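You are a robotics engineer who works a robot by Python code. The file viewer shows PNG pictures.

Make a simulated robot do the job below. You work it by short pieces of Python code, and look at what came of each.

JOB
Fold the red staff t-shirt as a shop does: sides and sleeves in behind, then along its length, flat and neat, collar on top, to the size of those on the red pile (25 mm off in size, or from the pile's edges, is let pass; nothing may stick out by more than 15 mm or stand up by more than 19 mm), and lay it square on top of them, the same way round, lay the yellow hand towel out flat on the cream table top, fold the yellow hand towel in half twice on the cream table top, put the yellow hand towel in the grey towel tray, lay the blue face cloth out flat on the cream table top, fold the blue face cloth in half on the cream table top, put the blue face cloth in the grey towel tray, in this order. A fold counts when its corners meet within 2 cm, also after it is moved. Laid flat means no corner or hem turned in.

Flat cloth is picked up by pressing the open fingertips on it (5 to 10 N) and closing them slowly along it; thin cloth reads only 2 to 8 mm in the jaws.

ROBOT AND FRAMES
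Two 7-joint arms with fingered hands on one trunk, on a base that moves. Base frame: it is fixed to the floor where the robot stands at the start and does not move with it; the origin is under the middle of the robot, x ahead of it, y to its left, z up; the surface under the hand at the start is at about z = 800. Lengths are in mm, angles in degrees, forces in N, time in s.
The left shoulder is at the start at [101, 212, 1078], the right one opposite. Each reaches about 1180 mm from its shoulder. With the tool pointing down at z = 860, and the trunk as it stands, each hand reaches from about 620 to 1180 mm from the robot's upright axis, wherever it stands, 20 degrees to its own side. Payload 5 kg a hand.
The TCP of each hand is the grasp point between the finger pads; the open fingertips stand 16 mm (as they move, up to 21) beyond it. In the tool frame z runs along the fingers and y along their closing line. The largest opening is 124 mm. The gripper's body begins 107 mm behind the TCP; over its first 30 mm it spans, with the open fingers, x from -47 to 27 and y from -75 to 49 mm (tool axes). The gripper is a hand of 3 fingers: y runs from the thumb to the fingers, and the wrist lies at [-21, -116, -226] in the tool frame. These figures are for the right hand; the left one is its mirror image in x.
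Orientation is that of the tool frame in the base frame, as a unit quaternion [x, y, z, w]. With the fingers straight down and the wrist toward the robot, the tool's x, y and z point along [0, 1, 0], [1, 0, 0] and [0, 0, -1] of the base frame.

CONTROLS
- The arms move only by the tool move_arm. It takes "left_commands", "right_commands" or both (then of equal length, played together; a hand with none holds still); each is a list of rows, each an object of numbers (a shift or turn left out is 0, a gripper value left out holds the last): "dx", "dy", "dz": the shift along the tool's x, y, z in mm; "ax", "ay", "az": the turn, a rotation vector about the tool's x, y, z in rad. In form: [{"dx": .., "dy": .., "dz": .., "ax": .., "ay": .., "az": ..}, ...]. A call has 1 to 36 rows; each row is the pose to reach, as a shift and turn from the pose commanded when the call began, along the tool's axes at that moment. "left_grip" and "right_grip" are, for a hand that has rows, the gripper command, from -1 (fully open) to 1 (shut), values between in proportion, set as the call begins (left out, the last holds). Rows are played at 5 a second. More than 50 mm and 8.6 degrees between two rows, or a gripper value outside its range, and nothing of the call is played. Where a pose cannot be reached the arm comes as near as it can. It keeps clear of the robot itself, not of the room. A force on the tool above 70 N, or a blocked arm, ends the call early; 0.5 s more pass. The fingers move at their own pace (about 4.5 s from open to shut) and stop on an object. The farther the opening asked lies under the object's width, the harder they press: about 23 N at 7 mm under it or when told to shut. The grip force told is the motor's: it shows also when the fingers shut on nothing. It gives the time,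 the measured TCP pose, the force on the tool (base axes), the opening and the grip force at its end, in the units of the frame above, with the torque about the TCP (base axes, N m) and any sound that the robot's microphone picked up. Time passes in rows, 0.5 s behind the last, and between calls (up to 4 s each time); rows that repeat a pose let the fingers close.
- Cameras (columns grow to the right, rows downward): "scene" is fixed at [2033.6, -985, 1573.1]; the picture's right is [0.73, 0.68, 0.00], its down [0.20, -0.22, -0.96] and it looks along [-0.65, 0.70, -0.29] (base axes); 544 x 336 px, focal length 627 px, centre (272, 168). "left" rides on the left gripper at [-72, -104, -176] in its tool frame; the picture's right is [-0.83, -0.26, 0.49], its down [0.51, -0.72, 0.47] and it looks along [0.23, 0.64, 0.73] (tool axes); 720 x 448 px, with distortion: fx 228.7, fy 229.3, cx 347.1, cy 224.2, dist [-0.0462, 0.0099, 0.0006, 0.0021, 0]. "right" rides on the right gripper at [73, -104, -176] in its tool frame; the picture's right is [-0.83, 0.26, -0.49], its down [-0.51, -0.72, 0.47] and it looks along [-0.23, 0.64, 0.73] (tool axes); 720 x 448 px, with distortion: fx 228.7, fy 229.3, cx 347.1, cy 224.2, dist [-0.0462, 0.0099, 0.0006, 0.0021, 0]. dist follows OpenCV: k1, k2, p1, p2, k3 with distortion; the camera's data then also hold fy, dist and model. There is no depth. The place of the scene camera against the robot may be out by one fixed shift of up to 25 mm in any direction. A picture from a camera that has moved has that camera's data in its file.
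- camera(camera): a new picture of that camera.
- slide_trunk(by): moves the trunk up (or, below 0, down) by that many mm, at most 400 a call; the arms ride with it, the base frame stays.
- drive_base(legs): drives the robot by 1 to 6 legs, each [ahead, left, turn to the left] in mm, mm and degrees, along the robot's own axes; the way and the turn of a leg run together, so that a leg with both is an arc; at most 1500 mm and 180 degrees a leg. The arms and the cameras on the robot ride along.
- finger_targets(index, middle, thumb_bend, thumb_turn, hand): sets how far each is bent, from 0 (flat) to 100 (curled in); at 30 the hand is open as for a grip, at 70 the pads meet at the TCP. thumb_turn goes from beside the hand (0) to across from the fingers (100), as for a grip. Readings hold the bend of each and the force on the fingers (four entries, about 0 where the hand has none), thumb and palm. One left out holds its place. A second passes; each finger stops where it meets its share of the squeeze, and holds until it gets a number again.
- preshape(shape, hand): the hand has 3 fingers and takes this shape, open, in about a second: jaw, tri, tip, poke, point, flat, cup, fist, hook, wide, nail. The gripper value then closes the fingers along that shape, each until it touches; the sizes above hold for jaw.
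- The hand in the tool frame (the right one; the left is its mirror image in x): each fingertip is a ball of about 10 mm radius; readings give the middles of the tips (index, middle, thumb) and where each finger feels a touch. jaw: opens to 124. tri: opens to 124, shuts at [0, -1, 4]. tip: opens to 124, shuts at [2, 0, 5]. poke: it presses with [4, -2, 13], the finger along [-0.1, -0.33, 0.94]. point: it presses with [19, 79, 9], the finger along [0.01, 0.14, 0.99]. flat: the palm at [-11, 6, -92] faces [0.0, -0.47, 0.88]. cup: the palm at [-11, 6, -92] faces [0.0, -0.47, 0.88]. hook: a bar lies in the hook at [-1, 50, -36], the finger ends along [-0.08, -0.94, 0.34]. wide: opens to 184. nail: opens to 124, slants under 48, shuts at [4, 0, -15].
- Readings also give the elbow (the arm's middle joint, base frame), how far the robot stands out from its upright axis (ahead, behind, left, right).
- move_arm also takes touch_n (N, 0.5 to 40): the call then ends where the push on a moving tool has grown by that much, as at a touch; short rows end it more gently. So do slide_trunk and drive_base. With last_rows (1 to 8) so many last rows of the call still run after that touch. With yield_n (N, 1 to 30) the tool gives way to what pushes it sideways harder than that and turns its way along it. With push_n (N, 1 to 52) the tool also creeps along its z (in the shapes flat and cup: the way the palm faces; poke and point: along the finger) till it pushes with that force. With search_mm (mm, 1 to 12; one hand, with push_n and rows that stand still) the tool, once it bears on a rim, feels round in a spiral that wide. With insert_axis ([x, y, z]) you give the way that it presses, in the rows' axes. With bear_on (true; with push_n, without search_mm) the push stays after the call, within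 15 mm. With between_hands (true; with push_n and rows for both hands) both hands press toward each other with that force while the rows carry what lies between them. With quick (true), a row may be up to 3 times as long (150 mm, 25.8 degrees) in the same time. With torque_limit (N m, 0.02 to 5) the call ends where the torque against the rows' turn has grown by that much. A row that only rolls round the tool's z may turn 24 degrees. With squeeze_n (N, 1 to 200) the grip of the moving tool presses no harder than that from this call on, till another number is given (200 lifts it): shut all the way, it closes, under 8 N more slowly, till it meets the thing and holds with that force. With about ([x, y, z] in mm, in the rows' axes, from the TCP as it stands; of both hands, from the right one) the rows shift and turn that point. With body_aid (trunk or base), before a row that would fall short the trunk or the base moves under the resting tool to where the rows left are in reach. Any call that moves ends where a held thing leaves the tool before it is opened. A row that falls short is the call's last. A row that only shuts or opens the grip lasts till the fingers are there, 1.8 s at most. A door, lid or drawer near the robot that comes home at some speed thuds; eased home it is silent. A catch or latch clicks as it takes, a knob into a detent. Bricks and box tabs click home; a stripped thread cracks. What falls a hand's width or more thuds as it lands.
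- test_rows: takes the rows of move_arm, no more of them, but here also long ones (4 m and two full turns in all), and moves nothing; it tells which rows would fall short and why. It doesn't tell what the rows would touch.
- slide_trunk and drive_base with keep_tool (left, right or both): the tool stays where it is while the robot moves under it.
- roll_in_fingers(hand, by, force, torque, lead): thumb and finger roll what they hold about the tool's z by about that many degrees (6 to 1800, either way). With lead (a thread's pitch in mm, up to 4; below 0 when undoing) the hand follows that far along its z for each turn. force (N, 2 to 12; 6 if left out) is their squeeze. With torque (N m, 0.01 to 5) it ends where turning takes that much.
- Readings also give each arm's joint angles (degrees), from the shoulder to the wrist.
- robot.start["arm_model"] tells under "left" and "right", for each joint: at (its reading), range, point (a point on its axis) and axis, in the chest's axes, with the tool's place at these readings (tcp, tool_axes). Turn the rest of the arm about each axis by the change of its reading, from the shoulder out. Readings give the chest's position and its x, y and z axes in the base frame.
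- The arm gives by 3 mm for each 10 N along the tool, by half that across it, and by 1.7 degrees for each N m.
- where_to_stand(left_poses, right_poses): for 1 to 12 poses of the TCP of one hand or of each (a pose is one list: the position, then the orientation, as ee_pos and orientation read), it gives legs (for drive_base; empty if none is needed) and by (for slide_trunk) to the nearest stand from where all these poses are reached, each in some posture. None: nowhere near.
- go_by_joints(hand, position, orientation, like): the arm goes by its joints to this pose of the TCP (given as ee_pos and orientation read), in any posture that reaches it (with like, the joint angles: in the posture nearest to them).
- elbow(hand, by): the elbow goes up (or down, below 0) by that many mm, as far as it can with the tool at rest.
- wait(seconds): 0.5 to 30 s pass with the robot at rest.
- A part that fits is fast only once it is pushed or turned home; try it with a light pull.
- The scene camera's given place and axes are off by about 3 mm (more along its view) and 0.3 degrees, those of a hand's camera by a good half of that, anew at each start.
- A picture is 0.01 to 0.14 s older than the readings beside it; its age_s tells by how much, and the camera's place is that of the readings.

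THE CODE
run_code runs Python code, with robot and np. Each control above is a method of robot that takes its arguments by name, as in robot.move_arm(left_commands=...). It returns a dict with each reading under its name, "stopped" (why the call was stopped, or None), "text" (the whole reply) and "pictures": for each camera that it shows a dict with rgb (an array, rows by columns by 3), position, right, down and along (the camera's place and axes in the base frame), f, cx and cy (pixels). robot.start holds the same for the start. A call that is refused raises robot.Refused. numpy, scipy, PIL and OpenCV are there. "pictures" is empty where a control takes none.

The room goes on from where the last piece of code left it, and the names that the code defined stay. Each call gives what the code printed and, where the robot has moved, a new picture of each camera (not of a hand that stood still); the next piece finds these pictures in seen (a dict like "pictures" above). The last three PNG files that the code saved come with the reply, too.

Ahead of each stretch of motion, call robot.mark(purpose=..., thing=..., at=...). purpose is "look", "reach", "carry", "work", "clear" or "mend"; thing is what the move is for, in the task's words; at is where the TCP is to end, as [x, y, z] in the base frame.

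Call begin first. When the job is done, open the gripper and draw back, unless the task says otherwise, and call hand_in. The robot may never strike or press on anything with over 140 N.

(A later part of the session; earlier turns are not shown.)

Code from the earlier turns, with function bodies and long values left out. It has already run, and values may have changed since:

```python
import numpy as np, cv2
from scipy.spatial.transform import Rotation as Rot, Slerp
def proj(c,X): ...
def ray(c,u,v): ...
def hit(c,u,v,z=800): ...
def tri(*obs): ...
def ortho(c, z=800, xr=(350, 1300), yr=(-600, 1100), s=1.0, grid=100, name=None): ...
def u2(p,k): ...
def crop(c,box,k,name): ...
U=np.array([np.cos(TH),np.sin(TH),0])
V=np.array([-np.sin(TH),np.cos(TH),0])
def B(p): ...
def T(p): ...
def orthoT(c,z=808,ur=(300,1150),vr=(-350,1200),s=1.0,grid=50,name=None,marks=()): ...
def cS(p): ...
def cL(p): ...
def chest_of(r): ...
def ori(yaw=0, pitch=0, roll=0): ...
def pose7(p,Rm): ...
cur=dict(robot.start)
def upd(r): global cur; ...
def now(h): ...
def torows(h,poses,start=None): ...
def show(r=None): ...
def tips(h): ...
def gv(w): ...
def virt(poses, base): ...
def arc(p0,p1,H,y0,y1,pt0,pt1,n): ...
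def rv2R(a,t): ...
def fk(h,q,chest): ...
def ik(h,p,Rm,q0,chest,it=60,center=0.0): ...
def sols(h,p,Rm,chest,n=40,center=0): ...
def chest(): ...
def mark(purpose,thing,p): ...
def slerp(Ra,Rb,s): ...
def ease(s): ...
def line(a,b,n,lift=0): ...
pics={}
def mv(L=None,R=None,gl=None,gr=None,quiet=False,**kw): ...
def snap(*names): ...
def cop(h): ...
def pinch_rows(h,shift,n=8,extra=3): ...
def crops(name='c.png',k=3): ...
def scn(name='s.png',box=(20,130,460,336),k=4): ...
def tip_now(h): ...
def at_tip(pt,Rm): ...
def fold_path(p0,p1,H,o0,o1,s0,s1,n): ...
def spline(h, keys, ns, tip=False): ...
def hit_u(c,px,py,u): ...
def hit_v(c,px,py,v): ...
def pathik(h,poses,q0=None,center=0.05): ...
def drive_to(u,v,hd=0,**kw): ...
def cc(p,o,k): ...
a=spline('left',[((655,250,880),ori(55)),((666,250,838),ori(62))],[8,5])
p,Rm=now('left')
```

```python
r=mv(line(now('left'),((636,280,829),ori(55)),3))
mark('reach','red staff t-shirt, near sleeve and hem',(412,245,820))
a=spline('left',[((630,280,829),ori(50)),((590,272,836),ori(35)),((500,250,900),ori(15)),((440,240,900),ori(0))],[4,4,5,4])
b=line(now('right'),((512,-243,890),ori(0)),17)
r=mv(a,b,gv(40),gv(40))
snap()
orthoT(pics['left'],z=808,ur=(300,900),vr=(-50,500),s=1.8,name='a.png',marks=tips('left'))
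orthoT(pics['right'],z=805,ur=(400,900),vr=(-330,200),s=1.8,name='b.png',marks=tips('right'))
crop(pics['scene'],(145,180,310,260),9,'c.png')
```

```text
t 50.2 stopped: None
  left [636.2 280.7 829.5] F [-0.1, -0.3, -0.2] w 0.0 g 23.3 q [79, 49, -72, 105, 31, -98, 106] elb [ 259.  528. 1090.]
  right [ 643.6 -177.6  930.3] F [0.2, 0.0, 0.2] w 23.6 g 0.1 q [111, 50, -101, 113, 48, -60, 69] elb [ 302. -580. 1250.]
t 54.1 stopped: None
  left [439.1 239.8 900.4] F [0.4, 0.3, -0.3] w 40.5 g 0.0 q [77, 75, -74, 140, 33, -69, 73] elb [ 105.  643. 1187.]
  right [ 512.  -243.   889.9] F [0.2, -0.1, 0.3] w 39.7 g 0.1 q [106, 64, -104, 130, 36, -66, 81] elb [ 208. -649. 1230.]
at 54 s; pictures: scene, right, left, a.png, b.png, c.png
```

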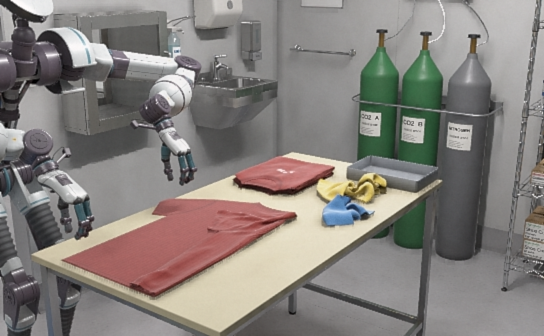

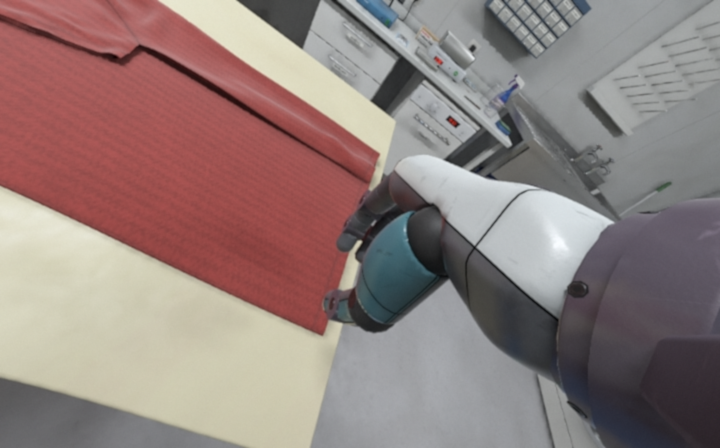

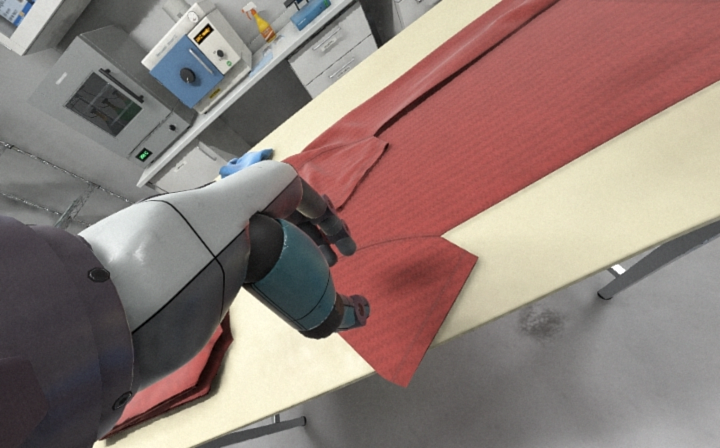

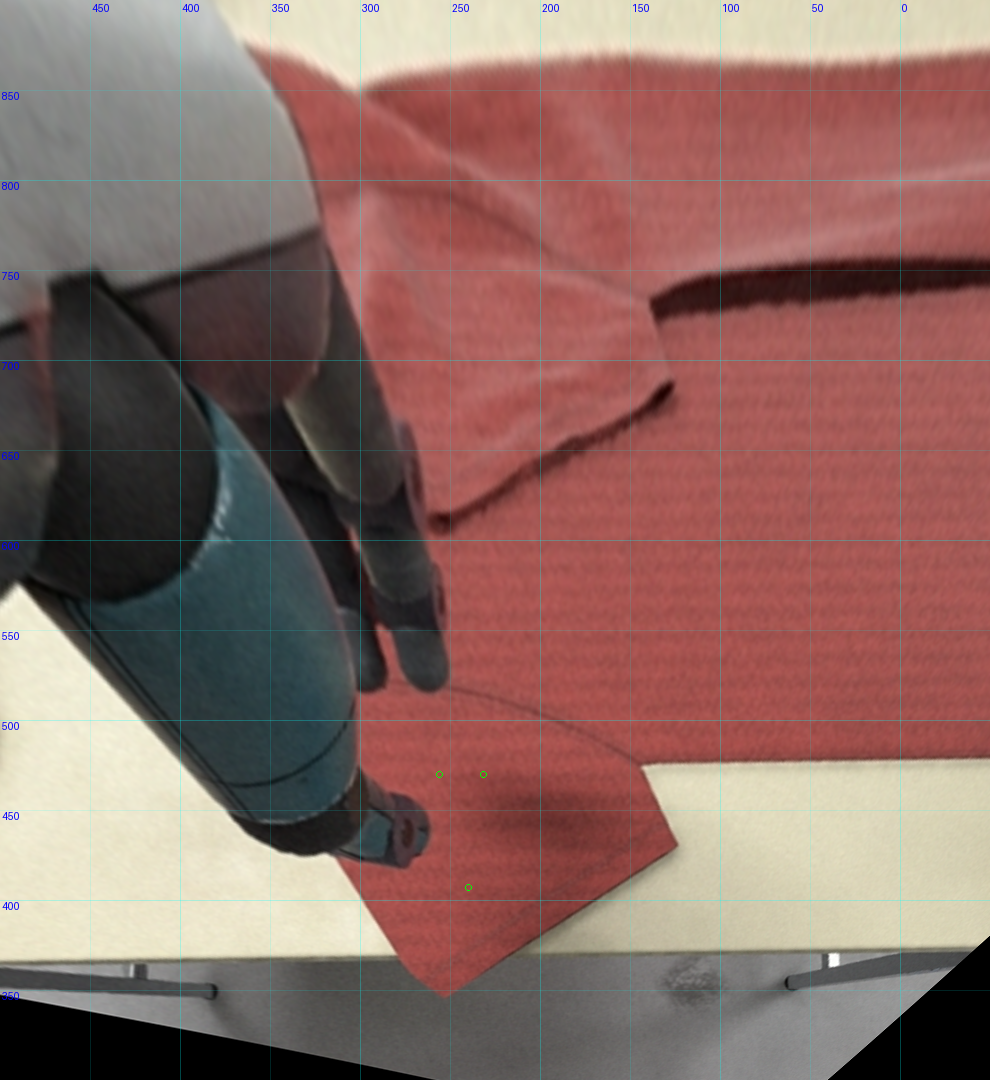

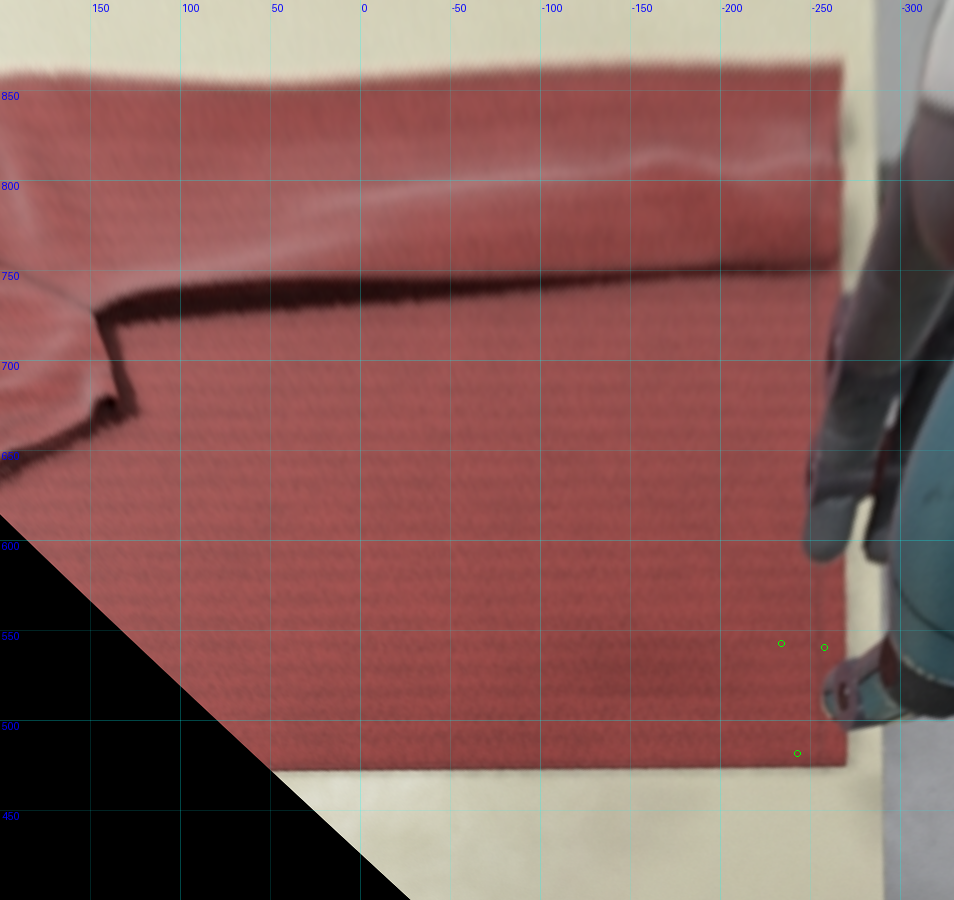

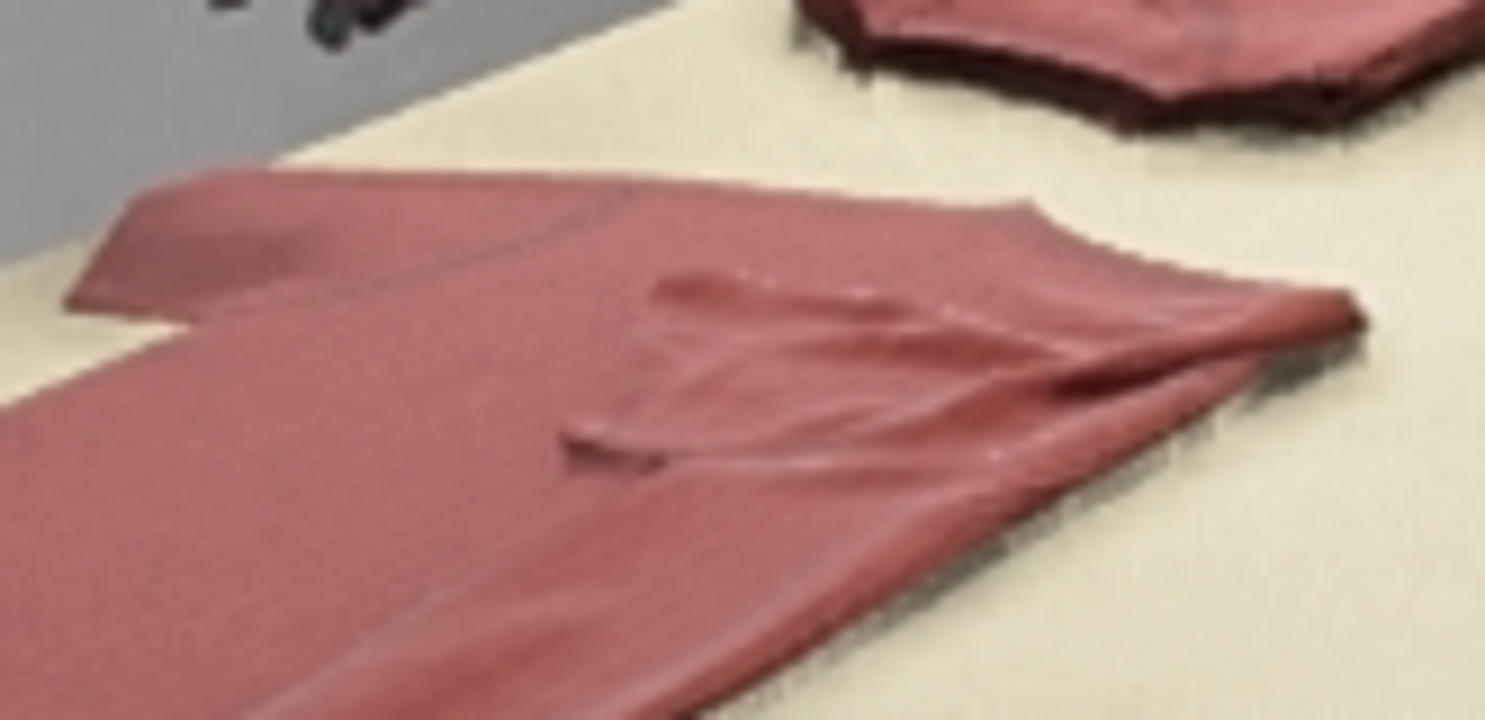

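```python
def Rv(a): return Rot.from_rotvec(V*np.radians(a)).as_matrix()
def Ru(a): return Rot.from_rotvec(U*np.radians(a)).as_matrix()
def fold2(p0,p1,H,R0,ang,s0,s1,n,ax=Rv,R1=None):
    out=[]
    for t in np.linspace(0,1,n+1)[1:]:
        s=s0+(s1-s0)*ease(t); a=np.pi*s; k=(1-np.cos(a))/2; k=0.8*k+0.2*s
        p=np.array(p0,float)*(1-k)+np.array(p1,float)*k; p[2]+=H*np.sin(a)
        out.append(at_tip(p,ax(ang*s)@R0 if R1 is None else slerp(R0,R1,s)))
    return out
nL=[at_tip((390,255,870),ori(-90)),at_tip((390,255,808),ori(-90))]+fold2((405,248,808),(748,245,826),150,ori(-90),35,0,1,8)+[at_tip((810,250,824),Rv(10)@ori(-90))]
nR=[at_tip((509,-243,870),ori(0)),at_tip((509,-243,808),ori(0))]+fold2((527,-243,808),(635,-243,822),44,ori(0),40,0,1,8)+[at_tip((710,-243,822),ori(0))]
for base in((-92,-22,0),(-50,-22,0),(-15,-22,0),(-15,30,0)):
    r=robot.test_rows(left_commands=torows('left',virt(nL,base)),right_commands=torows('right',virt(nR,base)))
    print(base,r['text'].split('left fingertips')[0])
    o=pathik('left',virt(nL,base)); print(o[1],o[-2],o[-1]); o=pathik('right',virt(nR,base)); print(o[1],o[-2])
```

```text
(-92, -22, 0) left hand would fall short: row 9, 10, 11 (row 9: the arm is stretched; short by 33.0 mm and 2.0 degrees; the last pose is in reach with the trunk moved by -50.0 mm; with body_aid the robot looks for a place from which the rows are in reach)

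([76, 77, -78, 120, 103, -50, -61], np.float64(0.0), [95.0, 646.0, 1189.0]) ([98, 13, -68, 5, 105, -110, -84], np.float64(57.9), [416.0, 317.0, 1138.0]) ([100, 13, -64, 5, 101, -93, -98], np.float64(21.1), [418.0, 319.0, 1146.0])
([92, 63, -97, 126, 27, -65, 81], np.float64(0.0), [203.0, -642.0, 1173.0]) ([97, 40, -86, 80, 80, -83, 40], np.float64(0.0), [344.0, -515.0, 1160.0])
(-50, -22, 0) left hand would fall short: row 10, 11 (row 10: the arm is stretched; short by 24.0 mm and 2.0 degrees; another posture of the arm reaches the last pose; with body_aid the robot looks for a place from which the rows are in reach)

([74, 80, -79, 125, 101, -47, -60], np.float64(0.0), [68.0, 655.0, 1204.0]) ([98, 12, -69, 2, 106, -110, -86], np.float64(18.9), [417.0, 308.0, 1132.0]) ([99, 12, -62, 2, 99, -95, -100], np.float64(13.4), [436.0, 260.0, 1168.0])
([90, 65, -98, 132, 24, -67, 84], np.float64(0.0), [183.0, -653.0, 1173.0]) ([96, 44, -87, 88, 79, -82, 44], np.float64(0.0), [323.0, -541.0, 1160.0])
(-15, -22, 0) every row is in reach

([72, 83, -80, 129, 99, -44, -60], np.float64(0.0), [46.0, 661.0, 1217.0]) ([93, 25, -73, 30, 114, -105, -73], np.float64(0.0), [395.0, 359.0, 1117.0]) ([91, 34, -68, 49, 109, -85, -78], np.float64(0.0), [361.0, 428.0, 1119.0])
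([89, 67, -99, 136, 21, -69, 86], np.float64(0.0), [167.0, -661.0, 1173.0]) ([95, 47, -87, 94, 78, -82, 47], np.float64(0.0), [305.0, -561.0, 1160.0])
(-15, 30, 0) every row is in reach

([74, 78, -81, 131, 91, -44, -49], np.float64(0.0), [79.0, 651.0, 1192.0]) ([92, 24, -72, 35, 115, -102, -68], np.float64(0.0), [395.0, 351.0, 1111.0]) ([90, 32, -69, 52, 108, -82, -74], np.float64(0.0), [367.0, 414.0, 1114.0])
([89, 74, -99, 135, 22, -62, 82], np.float64(0.0), [121.0, -683.0, 1196.0]) ([94, 51, -85, 93, 79, -82, 42], np.float64(0.0), [281.0, -584.0, 1164.0])
at 54 s; pictures: scene
```

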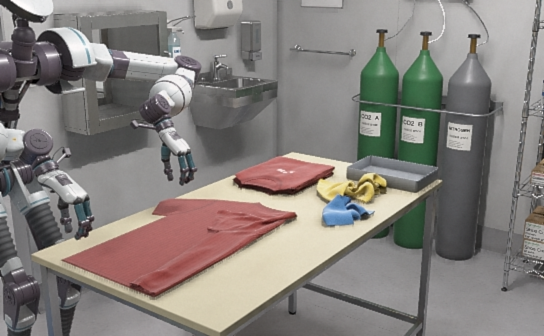

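```python
r=mv(line(now('left'),((392,257,855),ori(-90,0)),16),line(now('right'),((510,-243,855),ori(0,0)),16),gv(33),gv(40))
r=drive_to(-15,30,keep_tool='both')
snap()
orthoT(pics['left'],z=805,ur=(300,600),vr=(100,450),s=3,name='a.png',marks=tips('left'))
orthoT(pics['right'],z=803,ur=(420,620),vr=(-330,-100),s=3,name='b.png',marks=tips('right'))
print(cur['left_fingertips'],cur['right_fingertips'])
```

```text
t 57.7 stopped: None
  left [393.5 257.6 854.7] F [0.1, 0.1, -0.2] w 32.9 g 0.0 q [81, 78, -80, 121, 105, -52, -60] elb [  91.  650. 1206.]
  right [ 510.2 -243.3  855.5] F [0.2, 0.3, 0.2] w 39.7 g 0.1 q [102, 63, -105, 128, 31, -65, 83] elb [ 211. -646. 1214.]
t 60.2 stopped: None
  left [389.3 256.7 854.9] F [0.0, 0.3, 0.0] w 32.9 g 0.1 q [80, 80, -84, 133, 94, -46, -48] elb [ 149.  705. 1212.]
  right [ 507.8 -243.7  855.5] F [0.1, 0.1, 0.2] w 39.7 g 0.1 q [100, 75, -107, 137, 26, -62, 82] elb [ 199. -636. 1226.]
base [-15.  33.   0.] 0.0
[[-7.7, 26.0, 5.4], [14.7, 25.8, 4.8], [-0.4, -26.9, 3.8]] [[8.8, 30.4, 5.7], [-15.1, 28.3, 4.3], [0.1, -30.6, 2.8]]
at 60 s; pictures: scene, right, left, a.png, b.png
```

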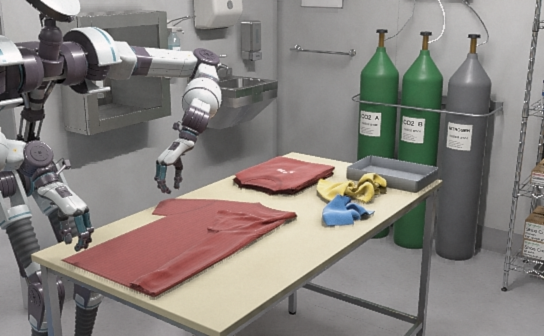

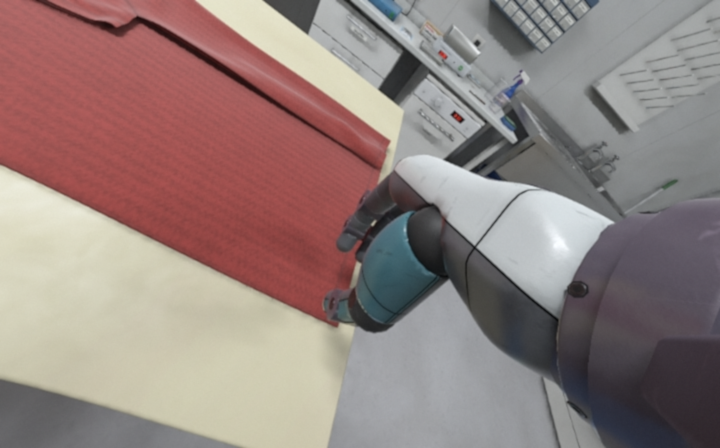

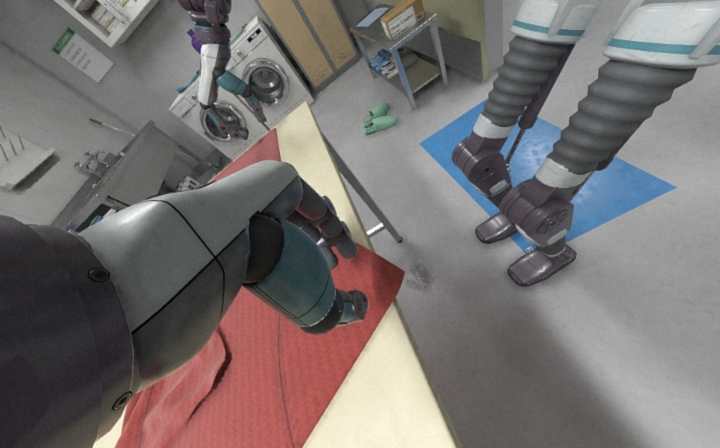

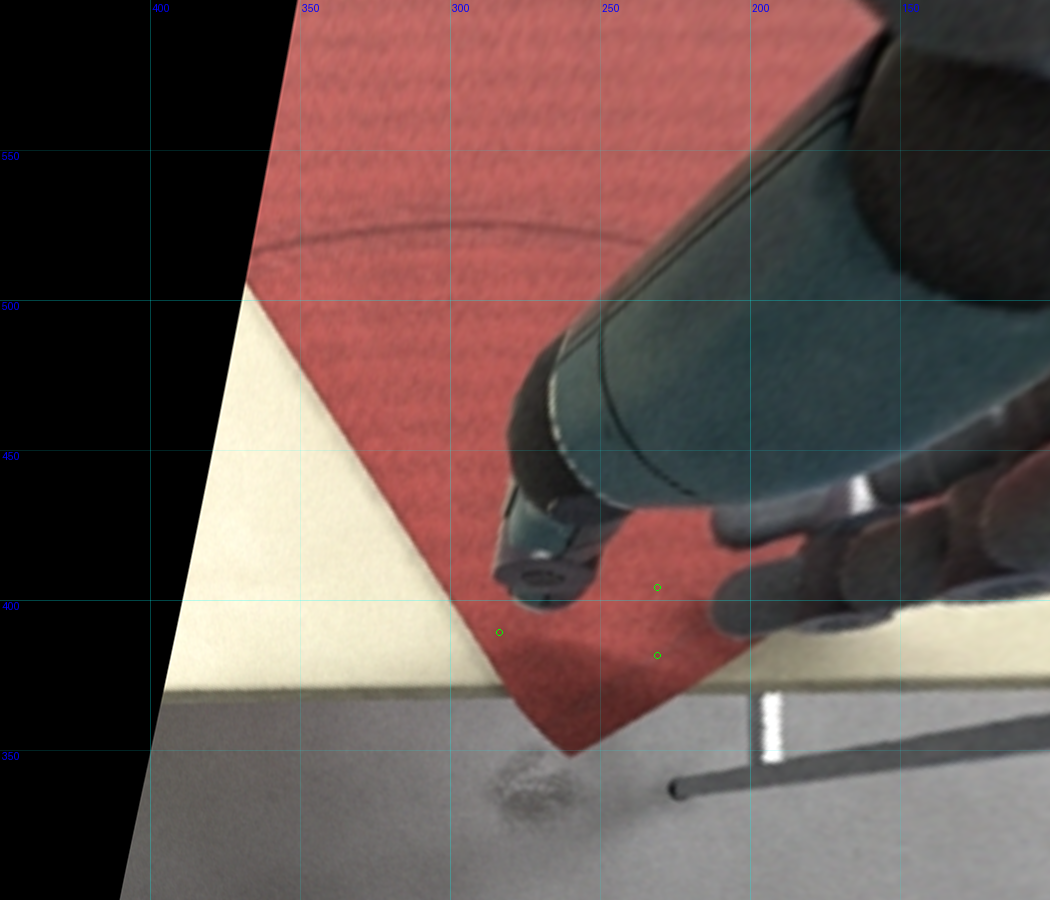

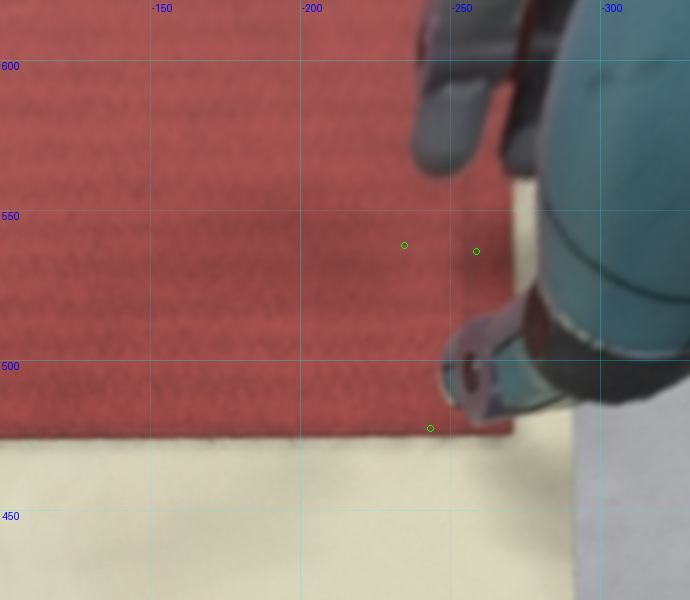

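```python
r=mv(line(now('left'),((390,254,826),ori(-90,0)),4),line(now('right'),((511,-246,824),ori(0,0.3)),4),quiet=True)
r=mv([now('left')]*8,[now('right')]*8,push_n=8)
print(cop('left'),cop('right'),tips('left').round(1),tips('right').round(1))
```

```text
t 63.8 stopped: None
  left [390.7 253.6 817.7] F [1.5, 0.2, 7.7] w 32.7 g 0.1 q [77, 78, -85, 131, 91, -43, -49] elb [ 159.  701. 1195.]
  right [ 511.3 -245.5  817.8] F [-0.9, -1.2, 9.2] w 37.8 g 0.0 q [96, 73, -107, 134, 21, -61, 85] elb [ 208. -631. 1210.]
[-6. 10.] [2. 1.] [[381.5 227.6 812.4]
 [405.4 227.8 813.1]
 [390.8 281.2 814.4]] [[ 540.8 -238.4  813.8]
 [ 542.  -260.7  812.9]
 [ 479.7 -245.9  813.8]]
at 64 s; pictures: scene, right, left
```

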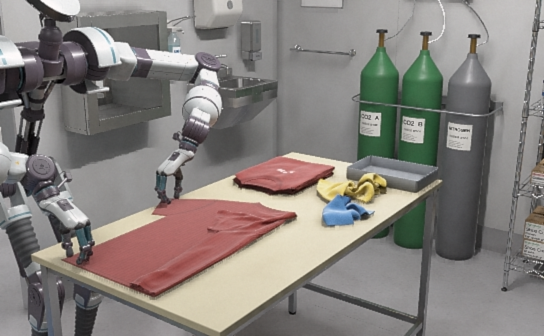

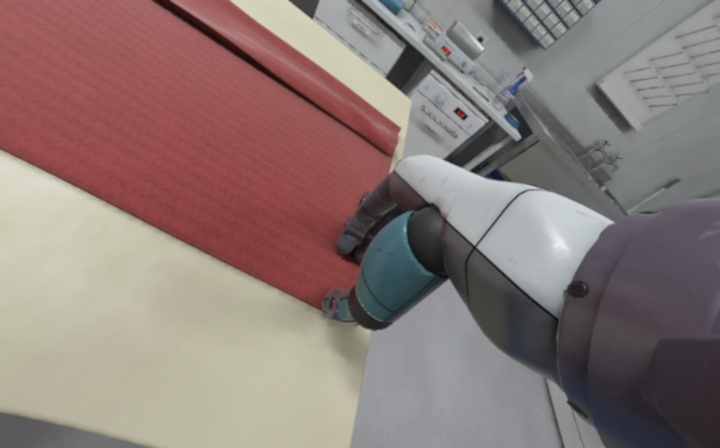

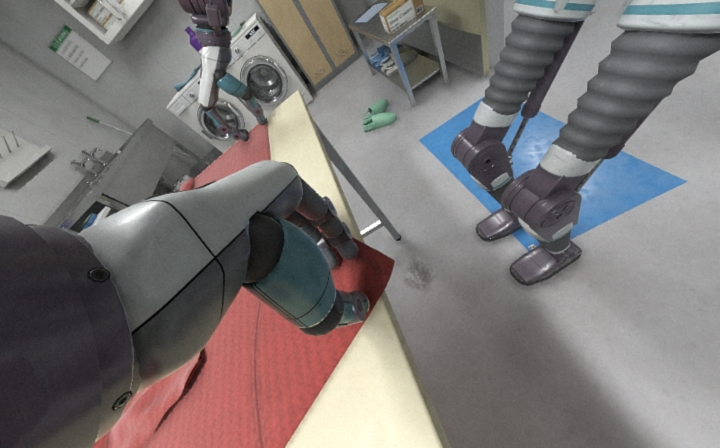

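```python
def pinch_vec(h,d,n=8,extra=3):
    p,Rm=now(h); return [(p+np.array(d,float)*min(1,(i+1)/n),Rm) for i in range(n+extra)]
mark('work','red staff t-shirt, fold near side in',(745,245,835))
r=mv(pinch_vec('left',(10,-5,0),7,4),pinch_vec('right',(19,0,0),7,4),1,1,push_n=8)
snap(); crops('c.png')
NL=dict(p0=tip_now('left'),p1=(744,246,828),H=150,R0=ori(-90),ang=35)
NR=dict(p0=tip_now('right'),p1=(634,-246,822),H=42,R0=ori(0),ang=42)
r=mv(fold2(**NL,s0=0,s1=.55,n=15),fold2(**NR,s0=0,s1=.55,n=15))
snap();scn()
```

```text
t 66.4 stopped: None
  left [401.5 248.8 817.9] F [0.4, 0.3, 6.9] w 0.0 g 22.9 q [77, 77, -84, 130, 91, -44, -48] elb [ 169.  697. 1189.]
  right [ 531.  -245.5  817.2] F [-0.7, 1.8, 5.3] w 0.0 g 22.9 q [96, 72, -106, 132, 23, -60, 83] elb [ 218. -626. 1208.]
t 70.3 stopped: None
  left [601.3 247.9 974. ] F [-0.3, -0.1, -0.4] w 0.0 g 22.6 q [95, 56, -75, 97, 120, -80, -48] elb [ 332.  617. 1187.]
  right [ 594.5 -246.1  864.1] F [0.0, 1.0, 0.6] w 0.0 g 23.1 q [107, 62, -102, 114, 68, -67, 58] elb [ 299. -590. 1237.]
at 70 s; pictures: scene, right, left, c.png, s.png
```

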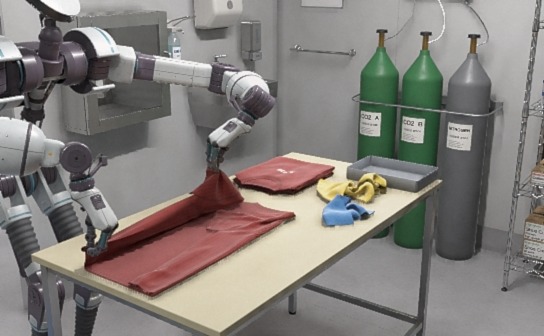

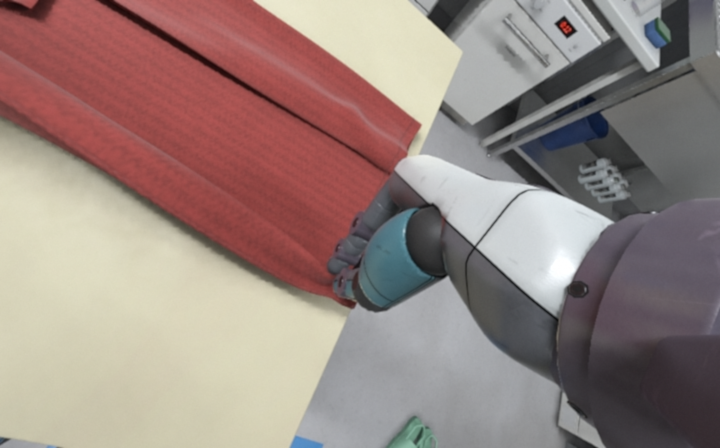

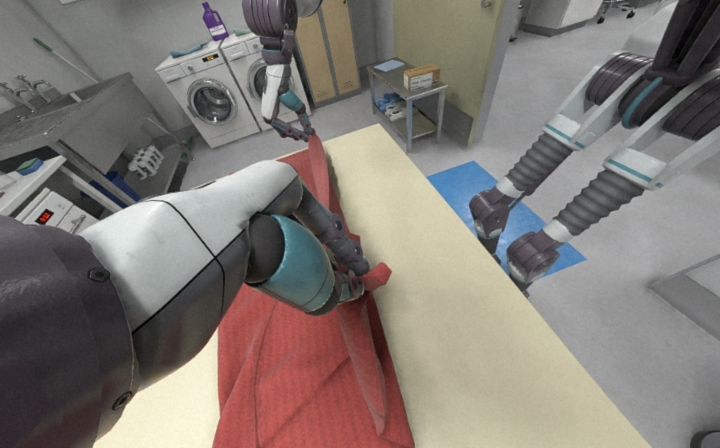

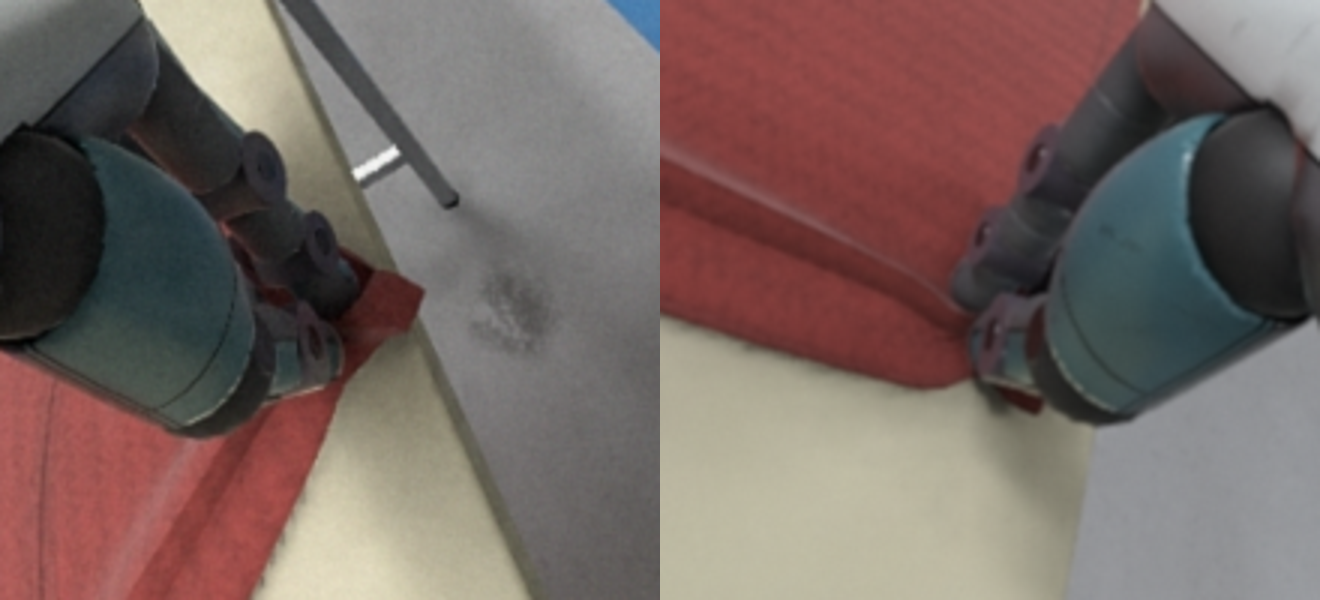

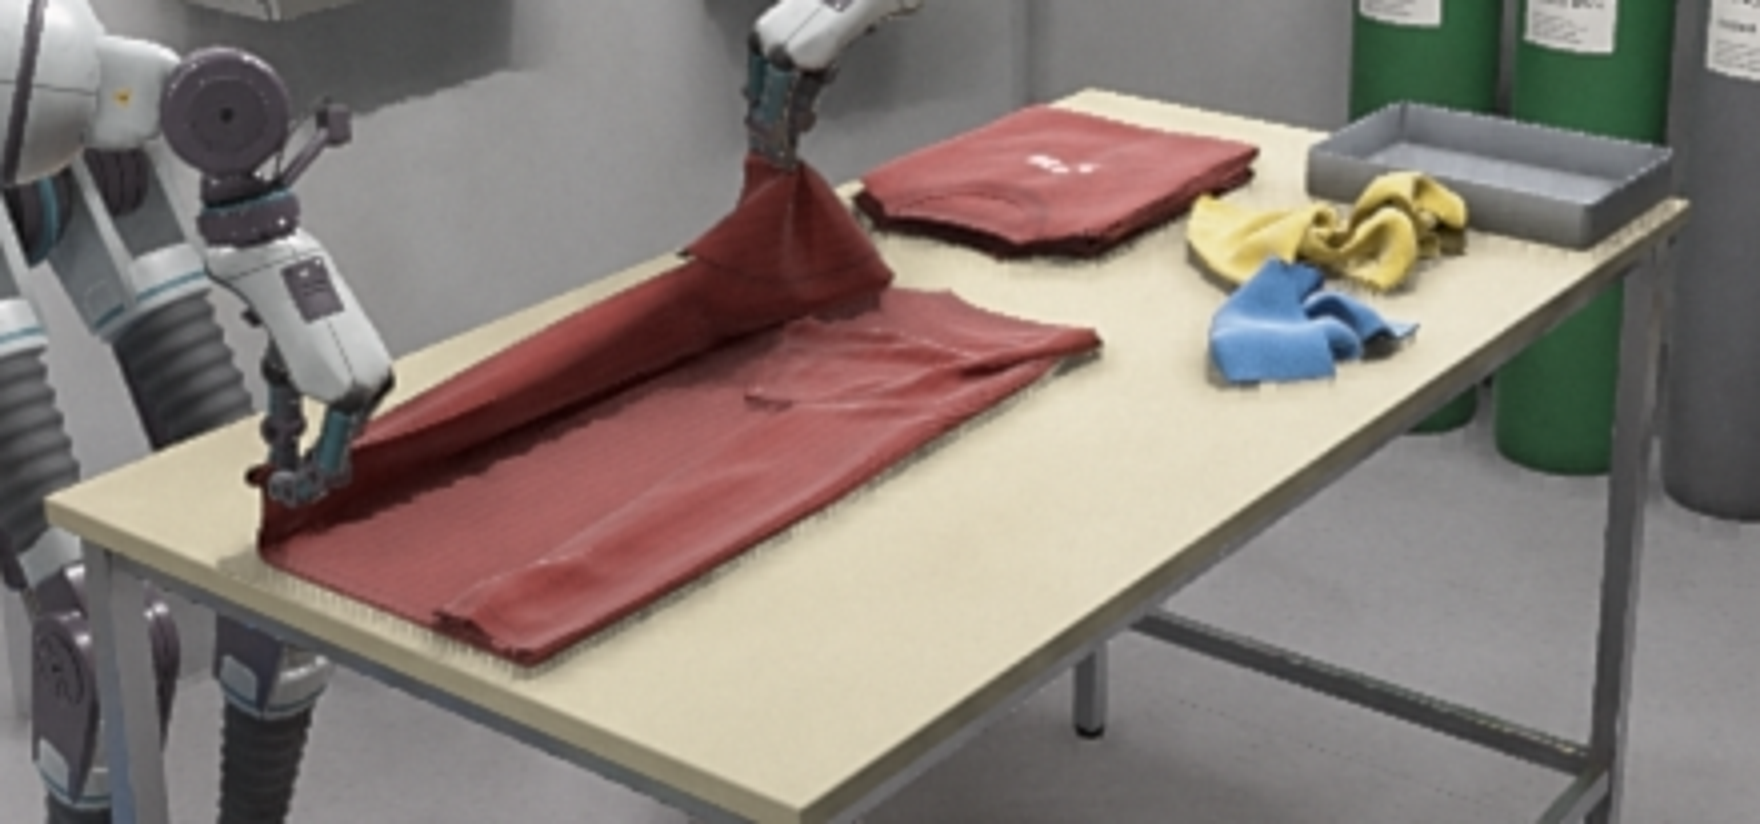

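```python
NL['p1']=(738,250,828)
r=mv(fold2(**NL,s0=.55,s1=.93,n=12),fold2(**NR,s0=.55,s1=.93,n=12))
snap();
orthoT(pics['left'],z=812,ur=(450,950),vr=(-330,480),s=1.7,name='a.png',marks=tips('left'))
orthoT(pics['right'],z=810,ur=(450,950),vr=(-330,480),s=1.7,name='b.png',marks=tips('right'))
crop(pics['scene'],(70,185,310,305),7,'c.png')
```

```text
t 74.2 stopped: None
  left [736.  249.5 869.5] F [-1.0, -0.3, -0.3] w 0.0 g 22.7 q [94, 32, -79, 49, 122, -96, -64] elb [ 451.  459. 1137.]
  right [ 639.3 -245.7  840.1] F [-0.4, 1.4, 0.3] w 0.0 g 22.5 q [106, 52, -102, 95, 85, -74, 44] elb [ 366. -538. 1225.]
at 74 s; pictures: scene, right, left, a.png, b.png, c.png
```

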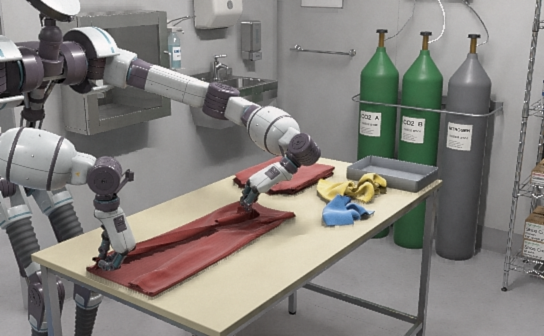

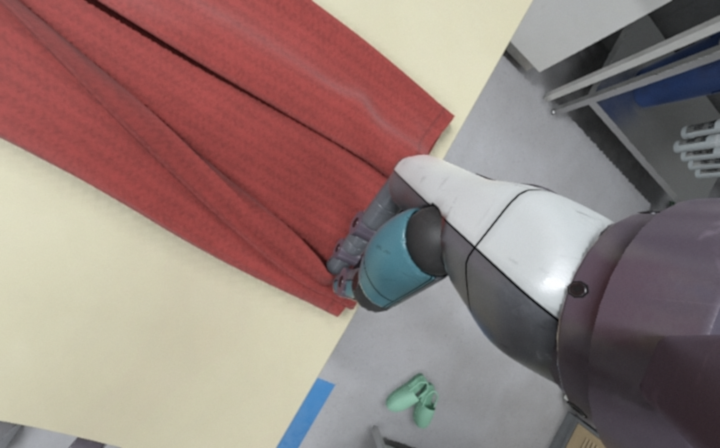

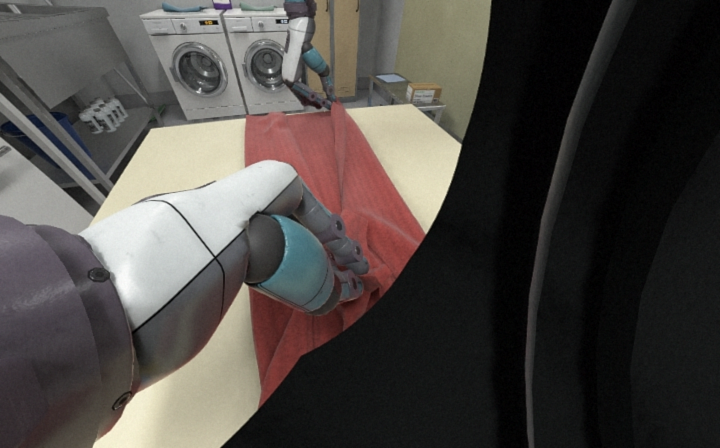

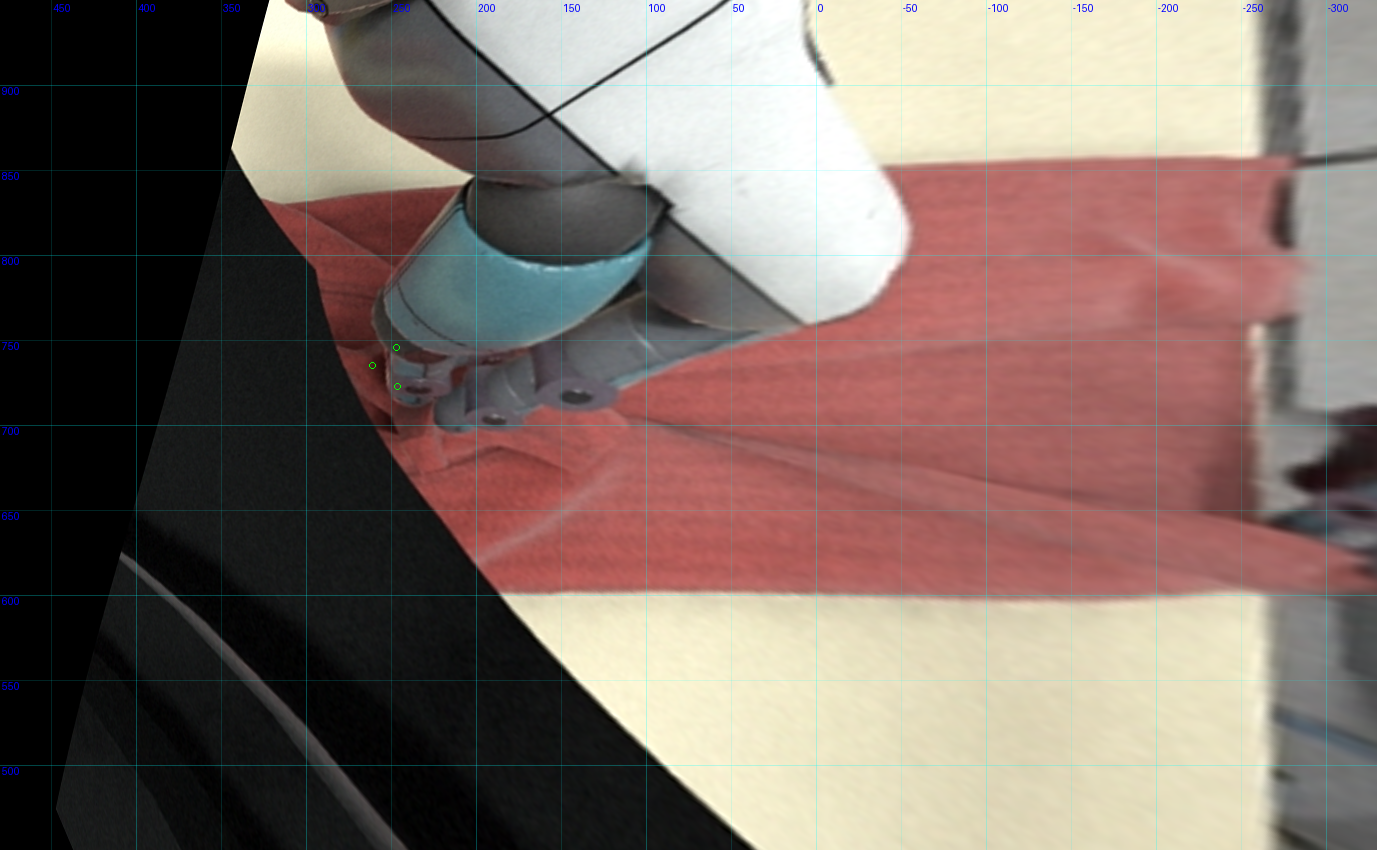

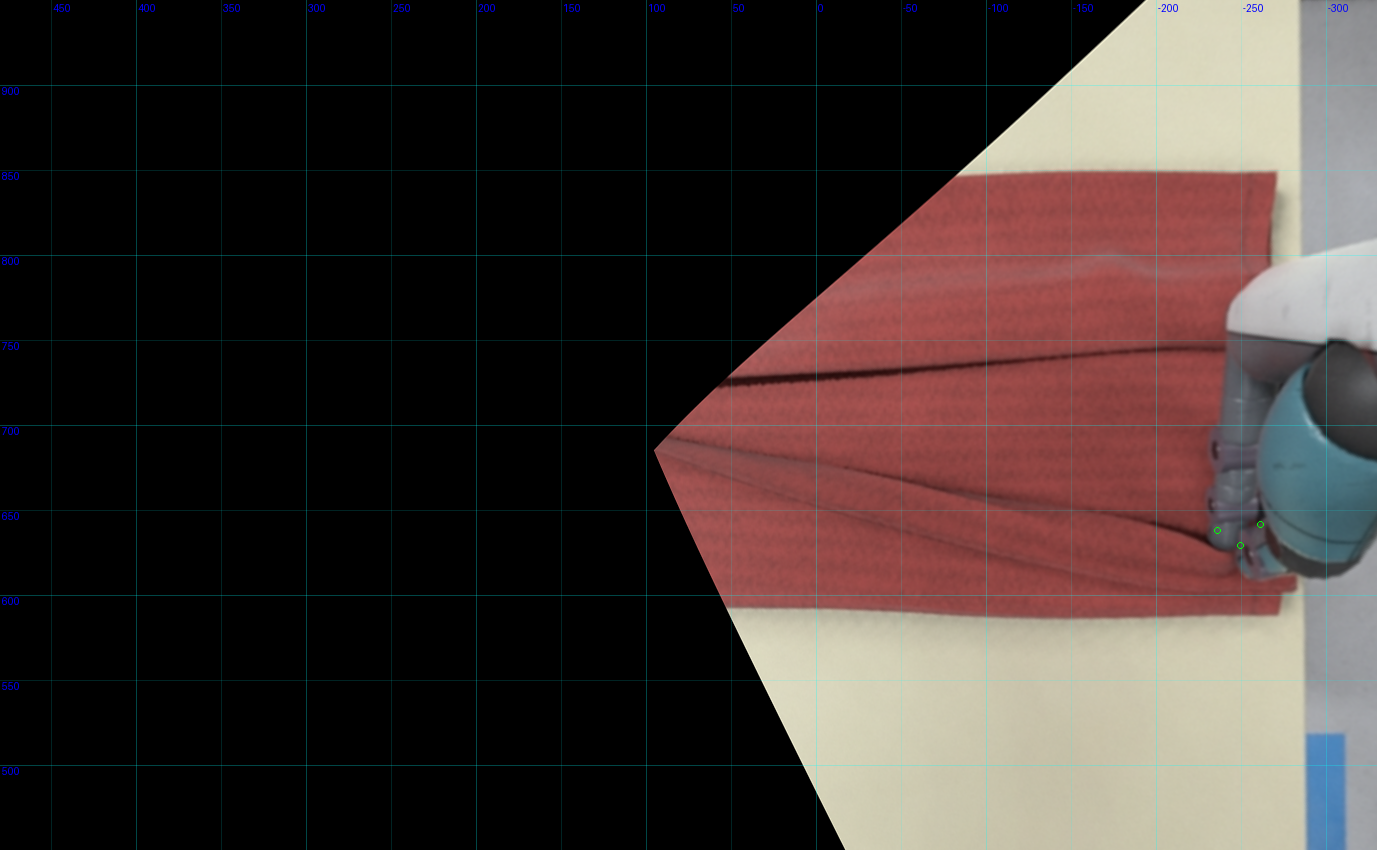

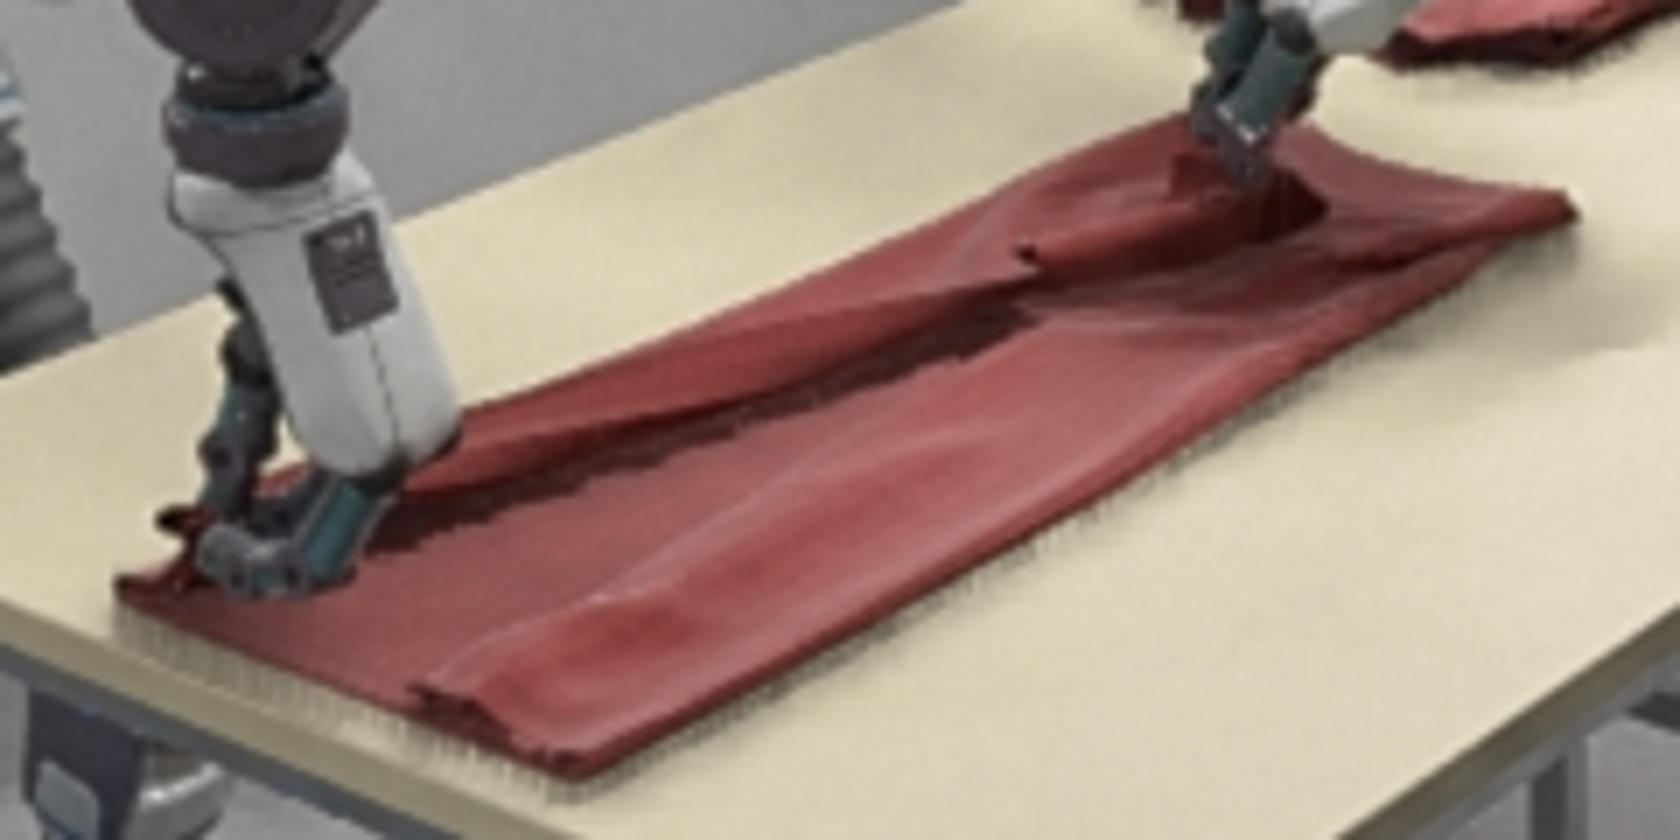

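```python
a=line(now('left'),at_tip((728,247,832),Rv(35)@ori(-90)),5);b=line(now('right'),at_tip((633,-244,827),Rv(46)@ori(0)),5)
r=mv(a,b)
mark('clear','red staff t-shirt',(800,250,920))
a=line(now('left'),at_tip((736,247,834),Rv(28)@ori(-85)),4);b=line(now('right'),at_tip((641,-244,830),Rv(38)@ori(0)),4)
r=mv(a,b,gv(16),gv(18))
snap()
crop(pics['right'],(0,0,480,370),3,'b.png')
crop(pics['scene'],(70,185,310,305),7,'c.png')
```

```text
t 75.8 stopped: None
  left [734.6 247.2 841.7] F [-0.5, 0.3, 0.3] w 0.0 g 23.3 q [92, 28, -78, 43, 121, -98, -66] elb [ 458.  436. 1121.]
  right [ 641.7 -244.1  835.1] F [0.2, 1.3, 1.1] w 0.0 g 23.1 q [105, 48, -102, 88, 91, -79, 40] elb [ 387. -517. 1216.]
t 77.1 stopped: None
  left [741.5 247.6 844.6] F [-0.2, 0.3, -0.4] w 17.9 g 6.8 q [93, 34, -80, 54, 120, -88, -61] elb [ 440.  476. 1132.]
  right [ 647.8 -243.8  840.1] F [0.1, 0.6, 1.1] w 19.6 g 0.1 q [107, 51, -102, 94, 85, -73, 44] elb [ 372. -533. 1225.]
at 77 s; pictures: scene, right, left, b.png, c.png
```

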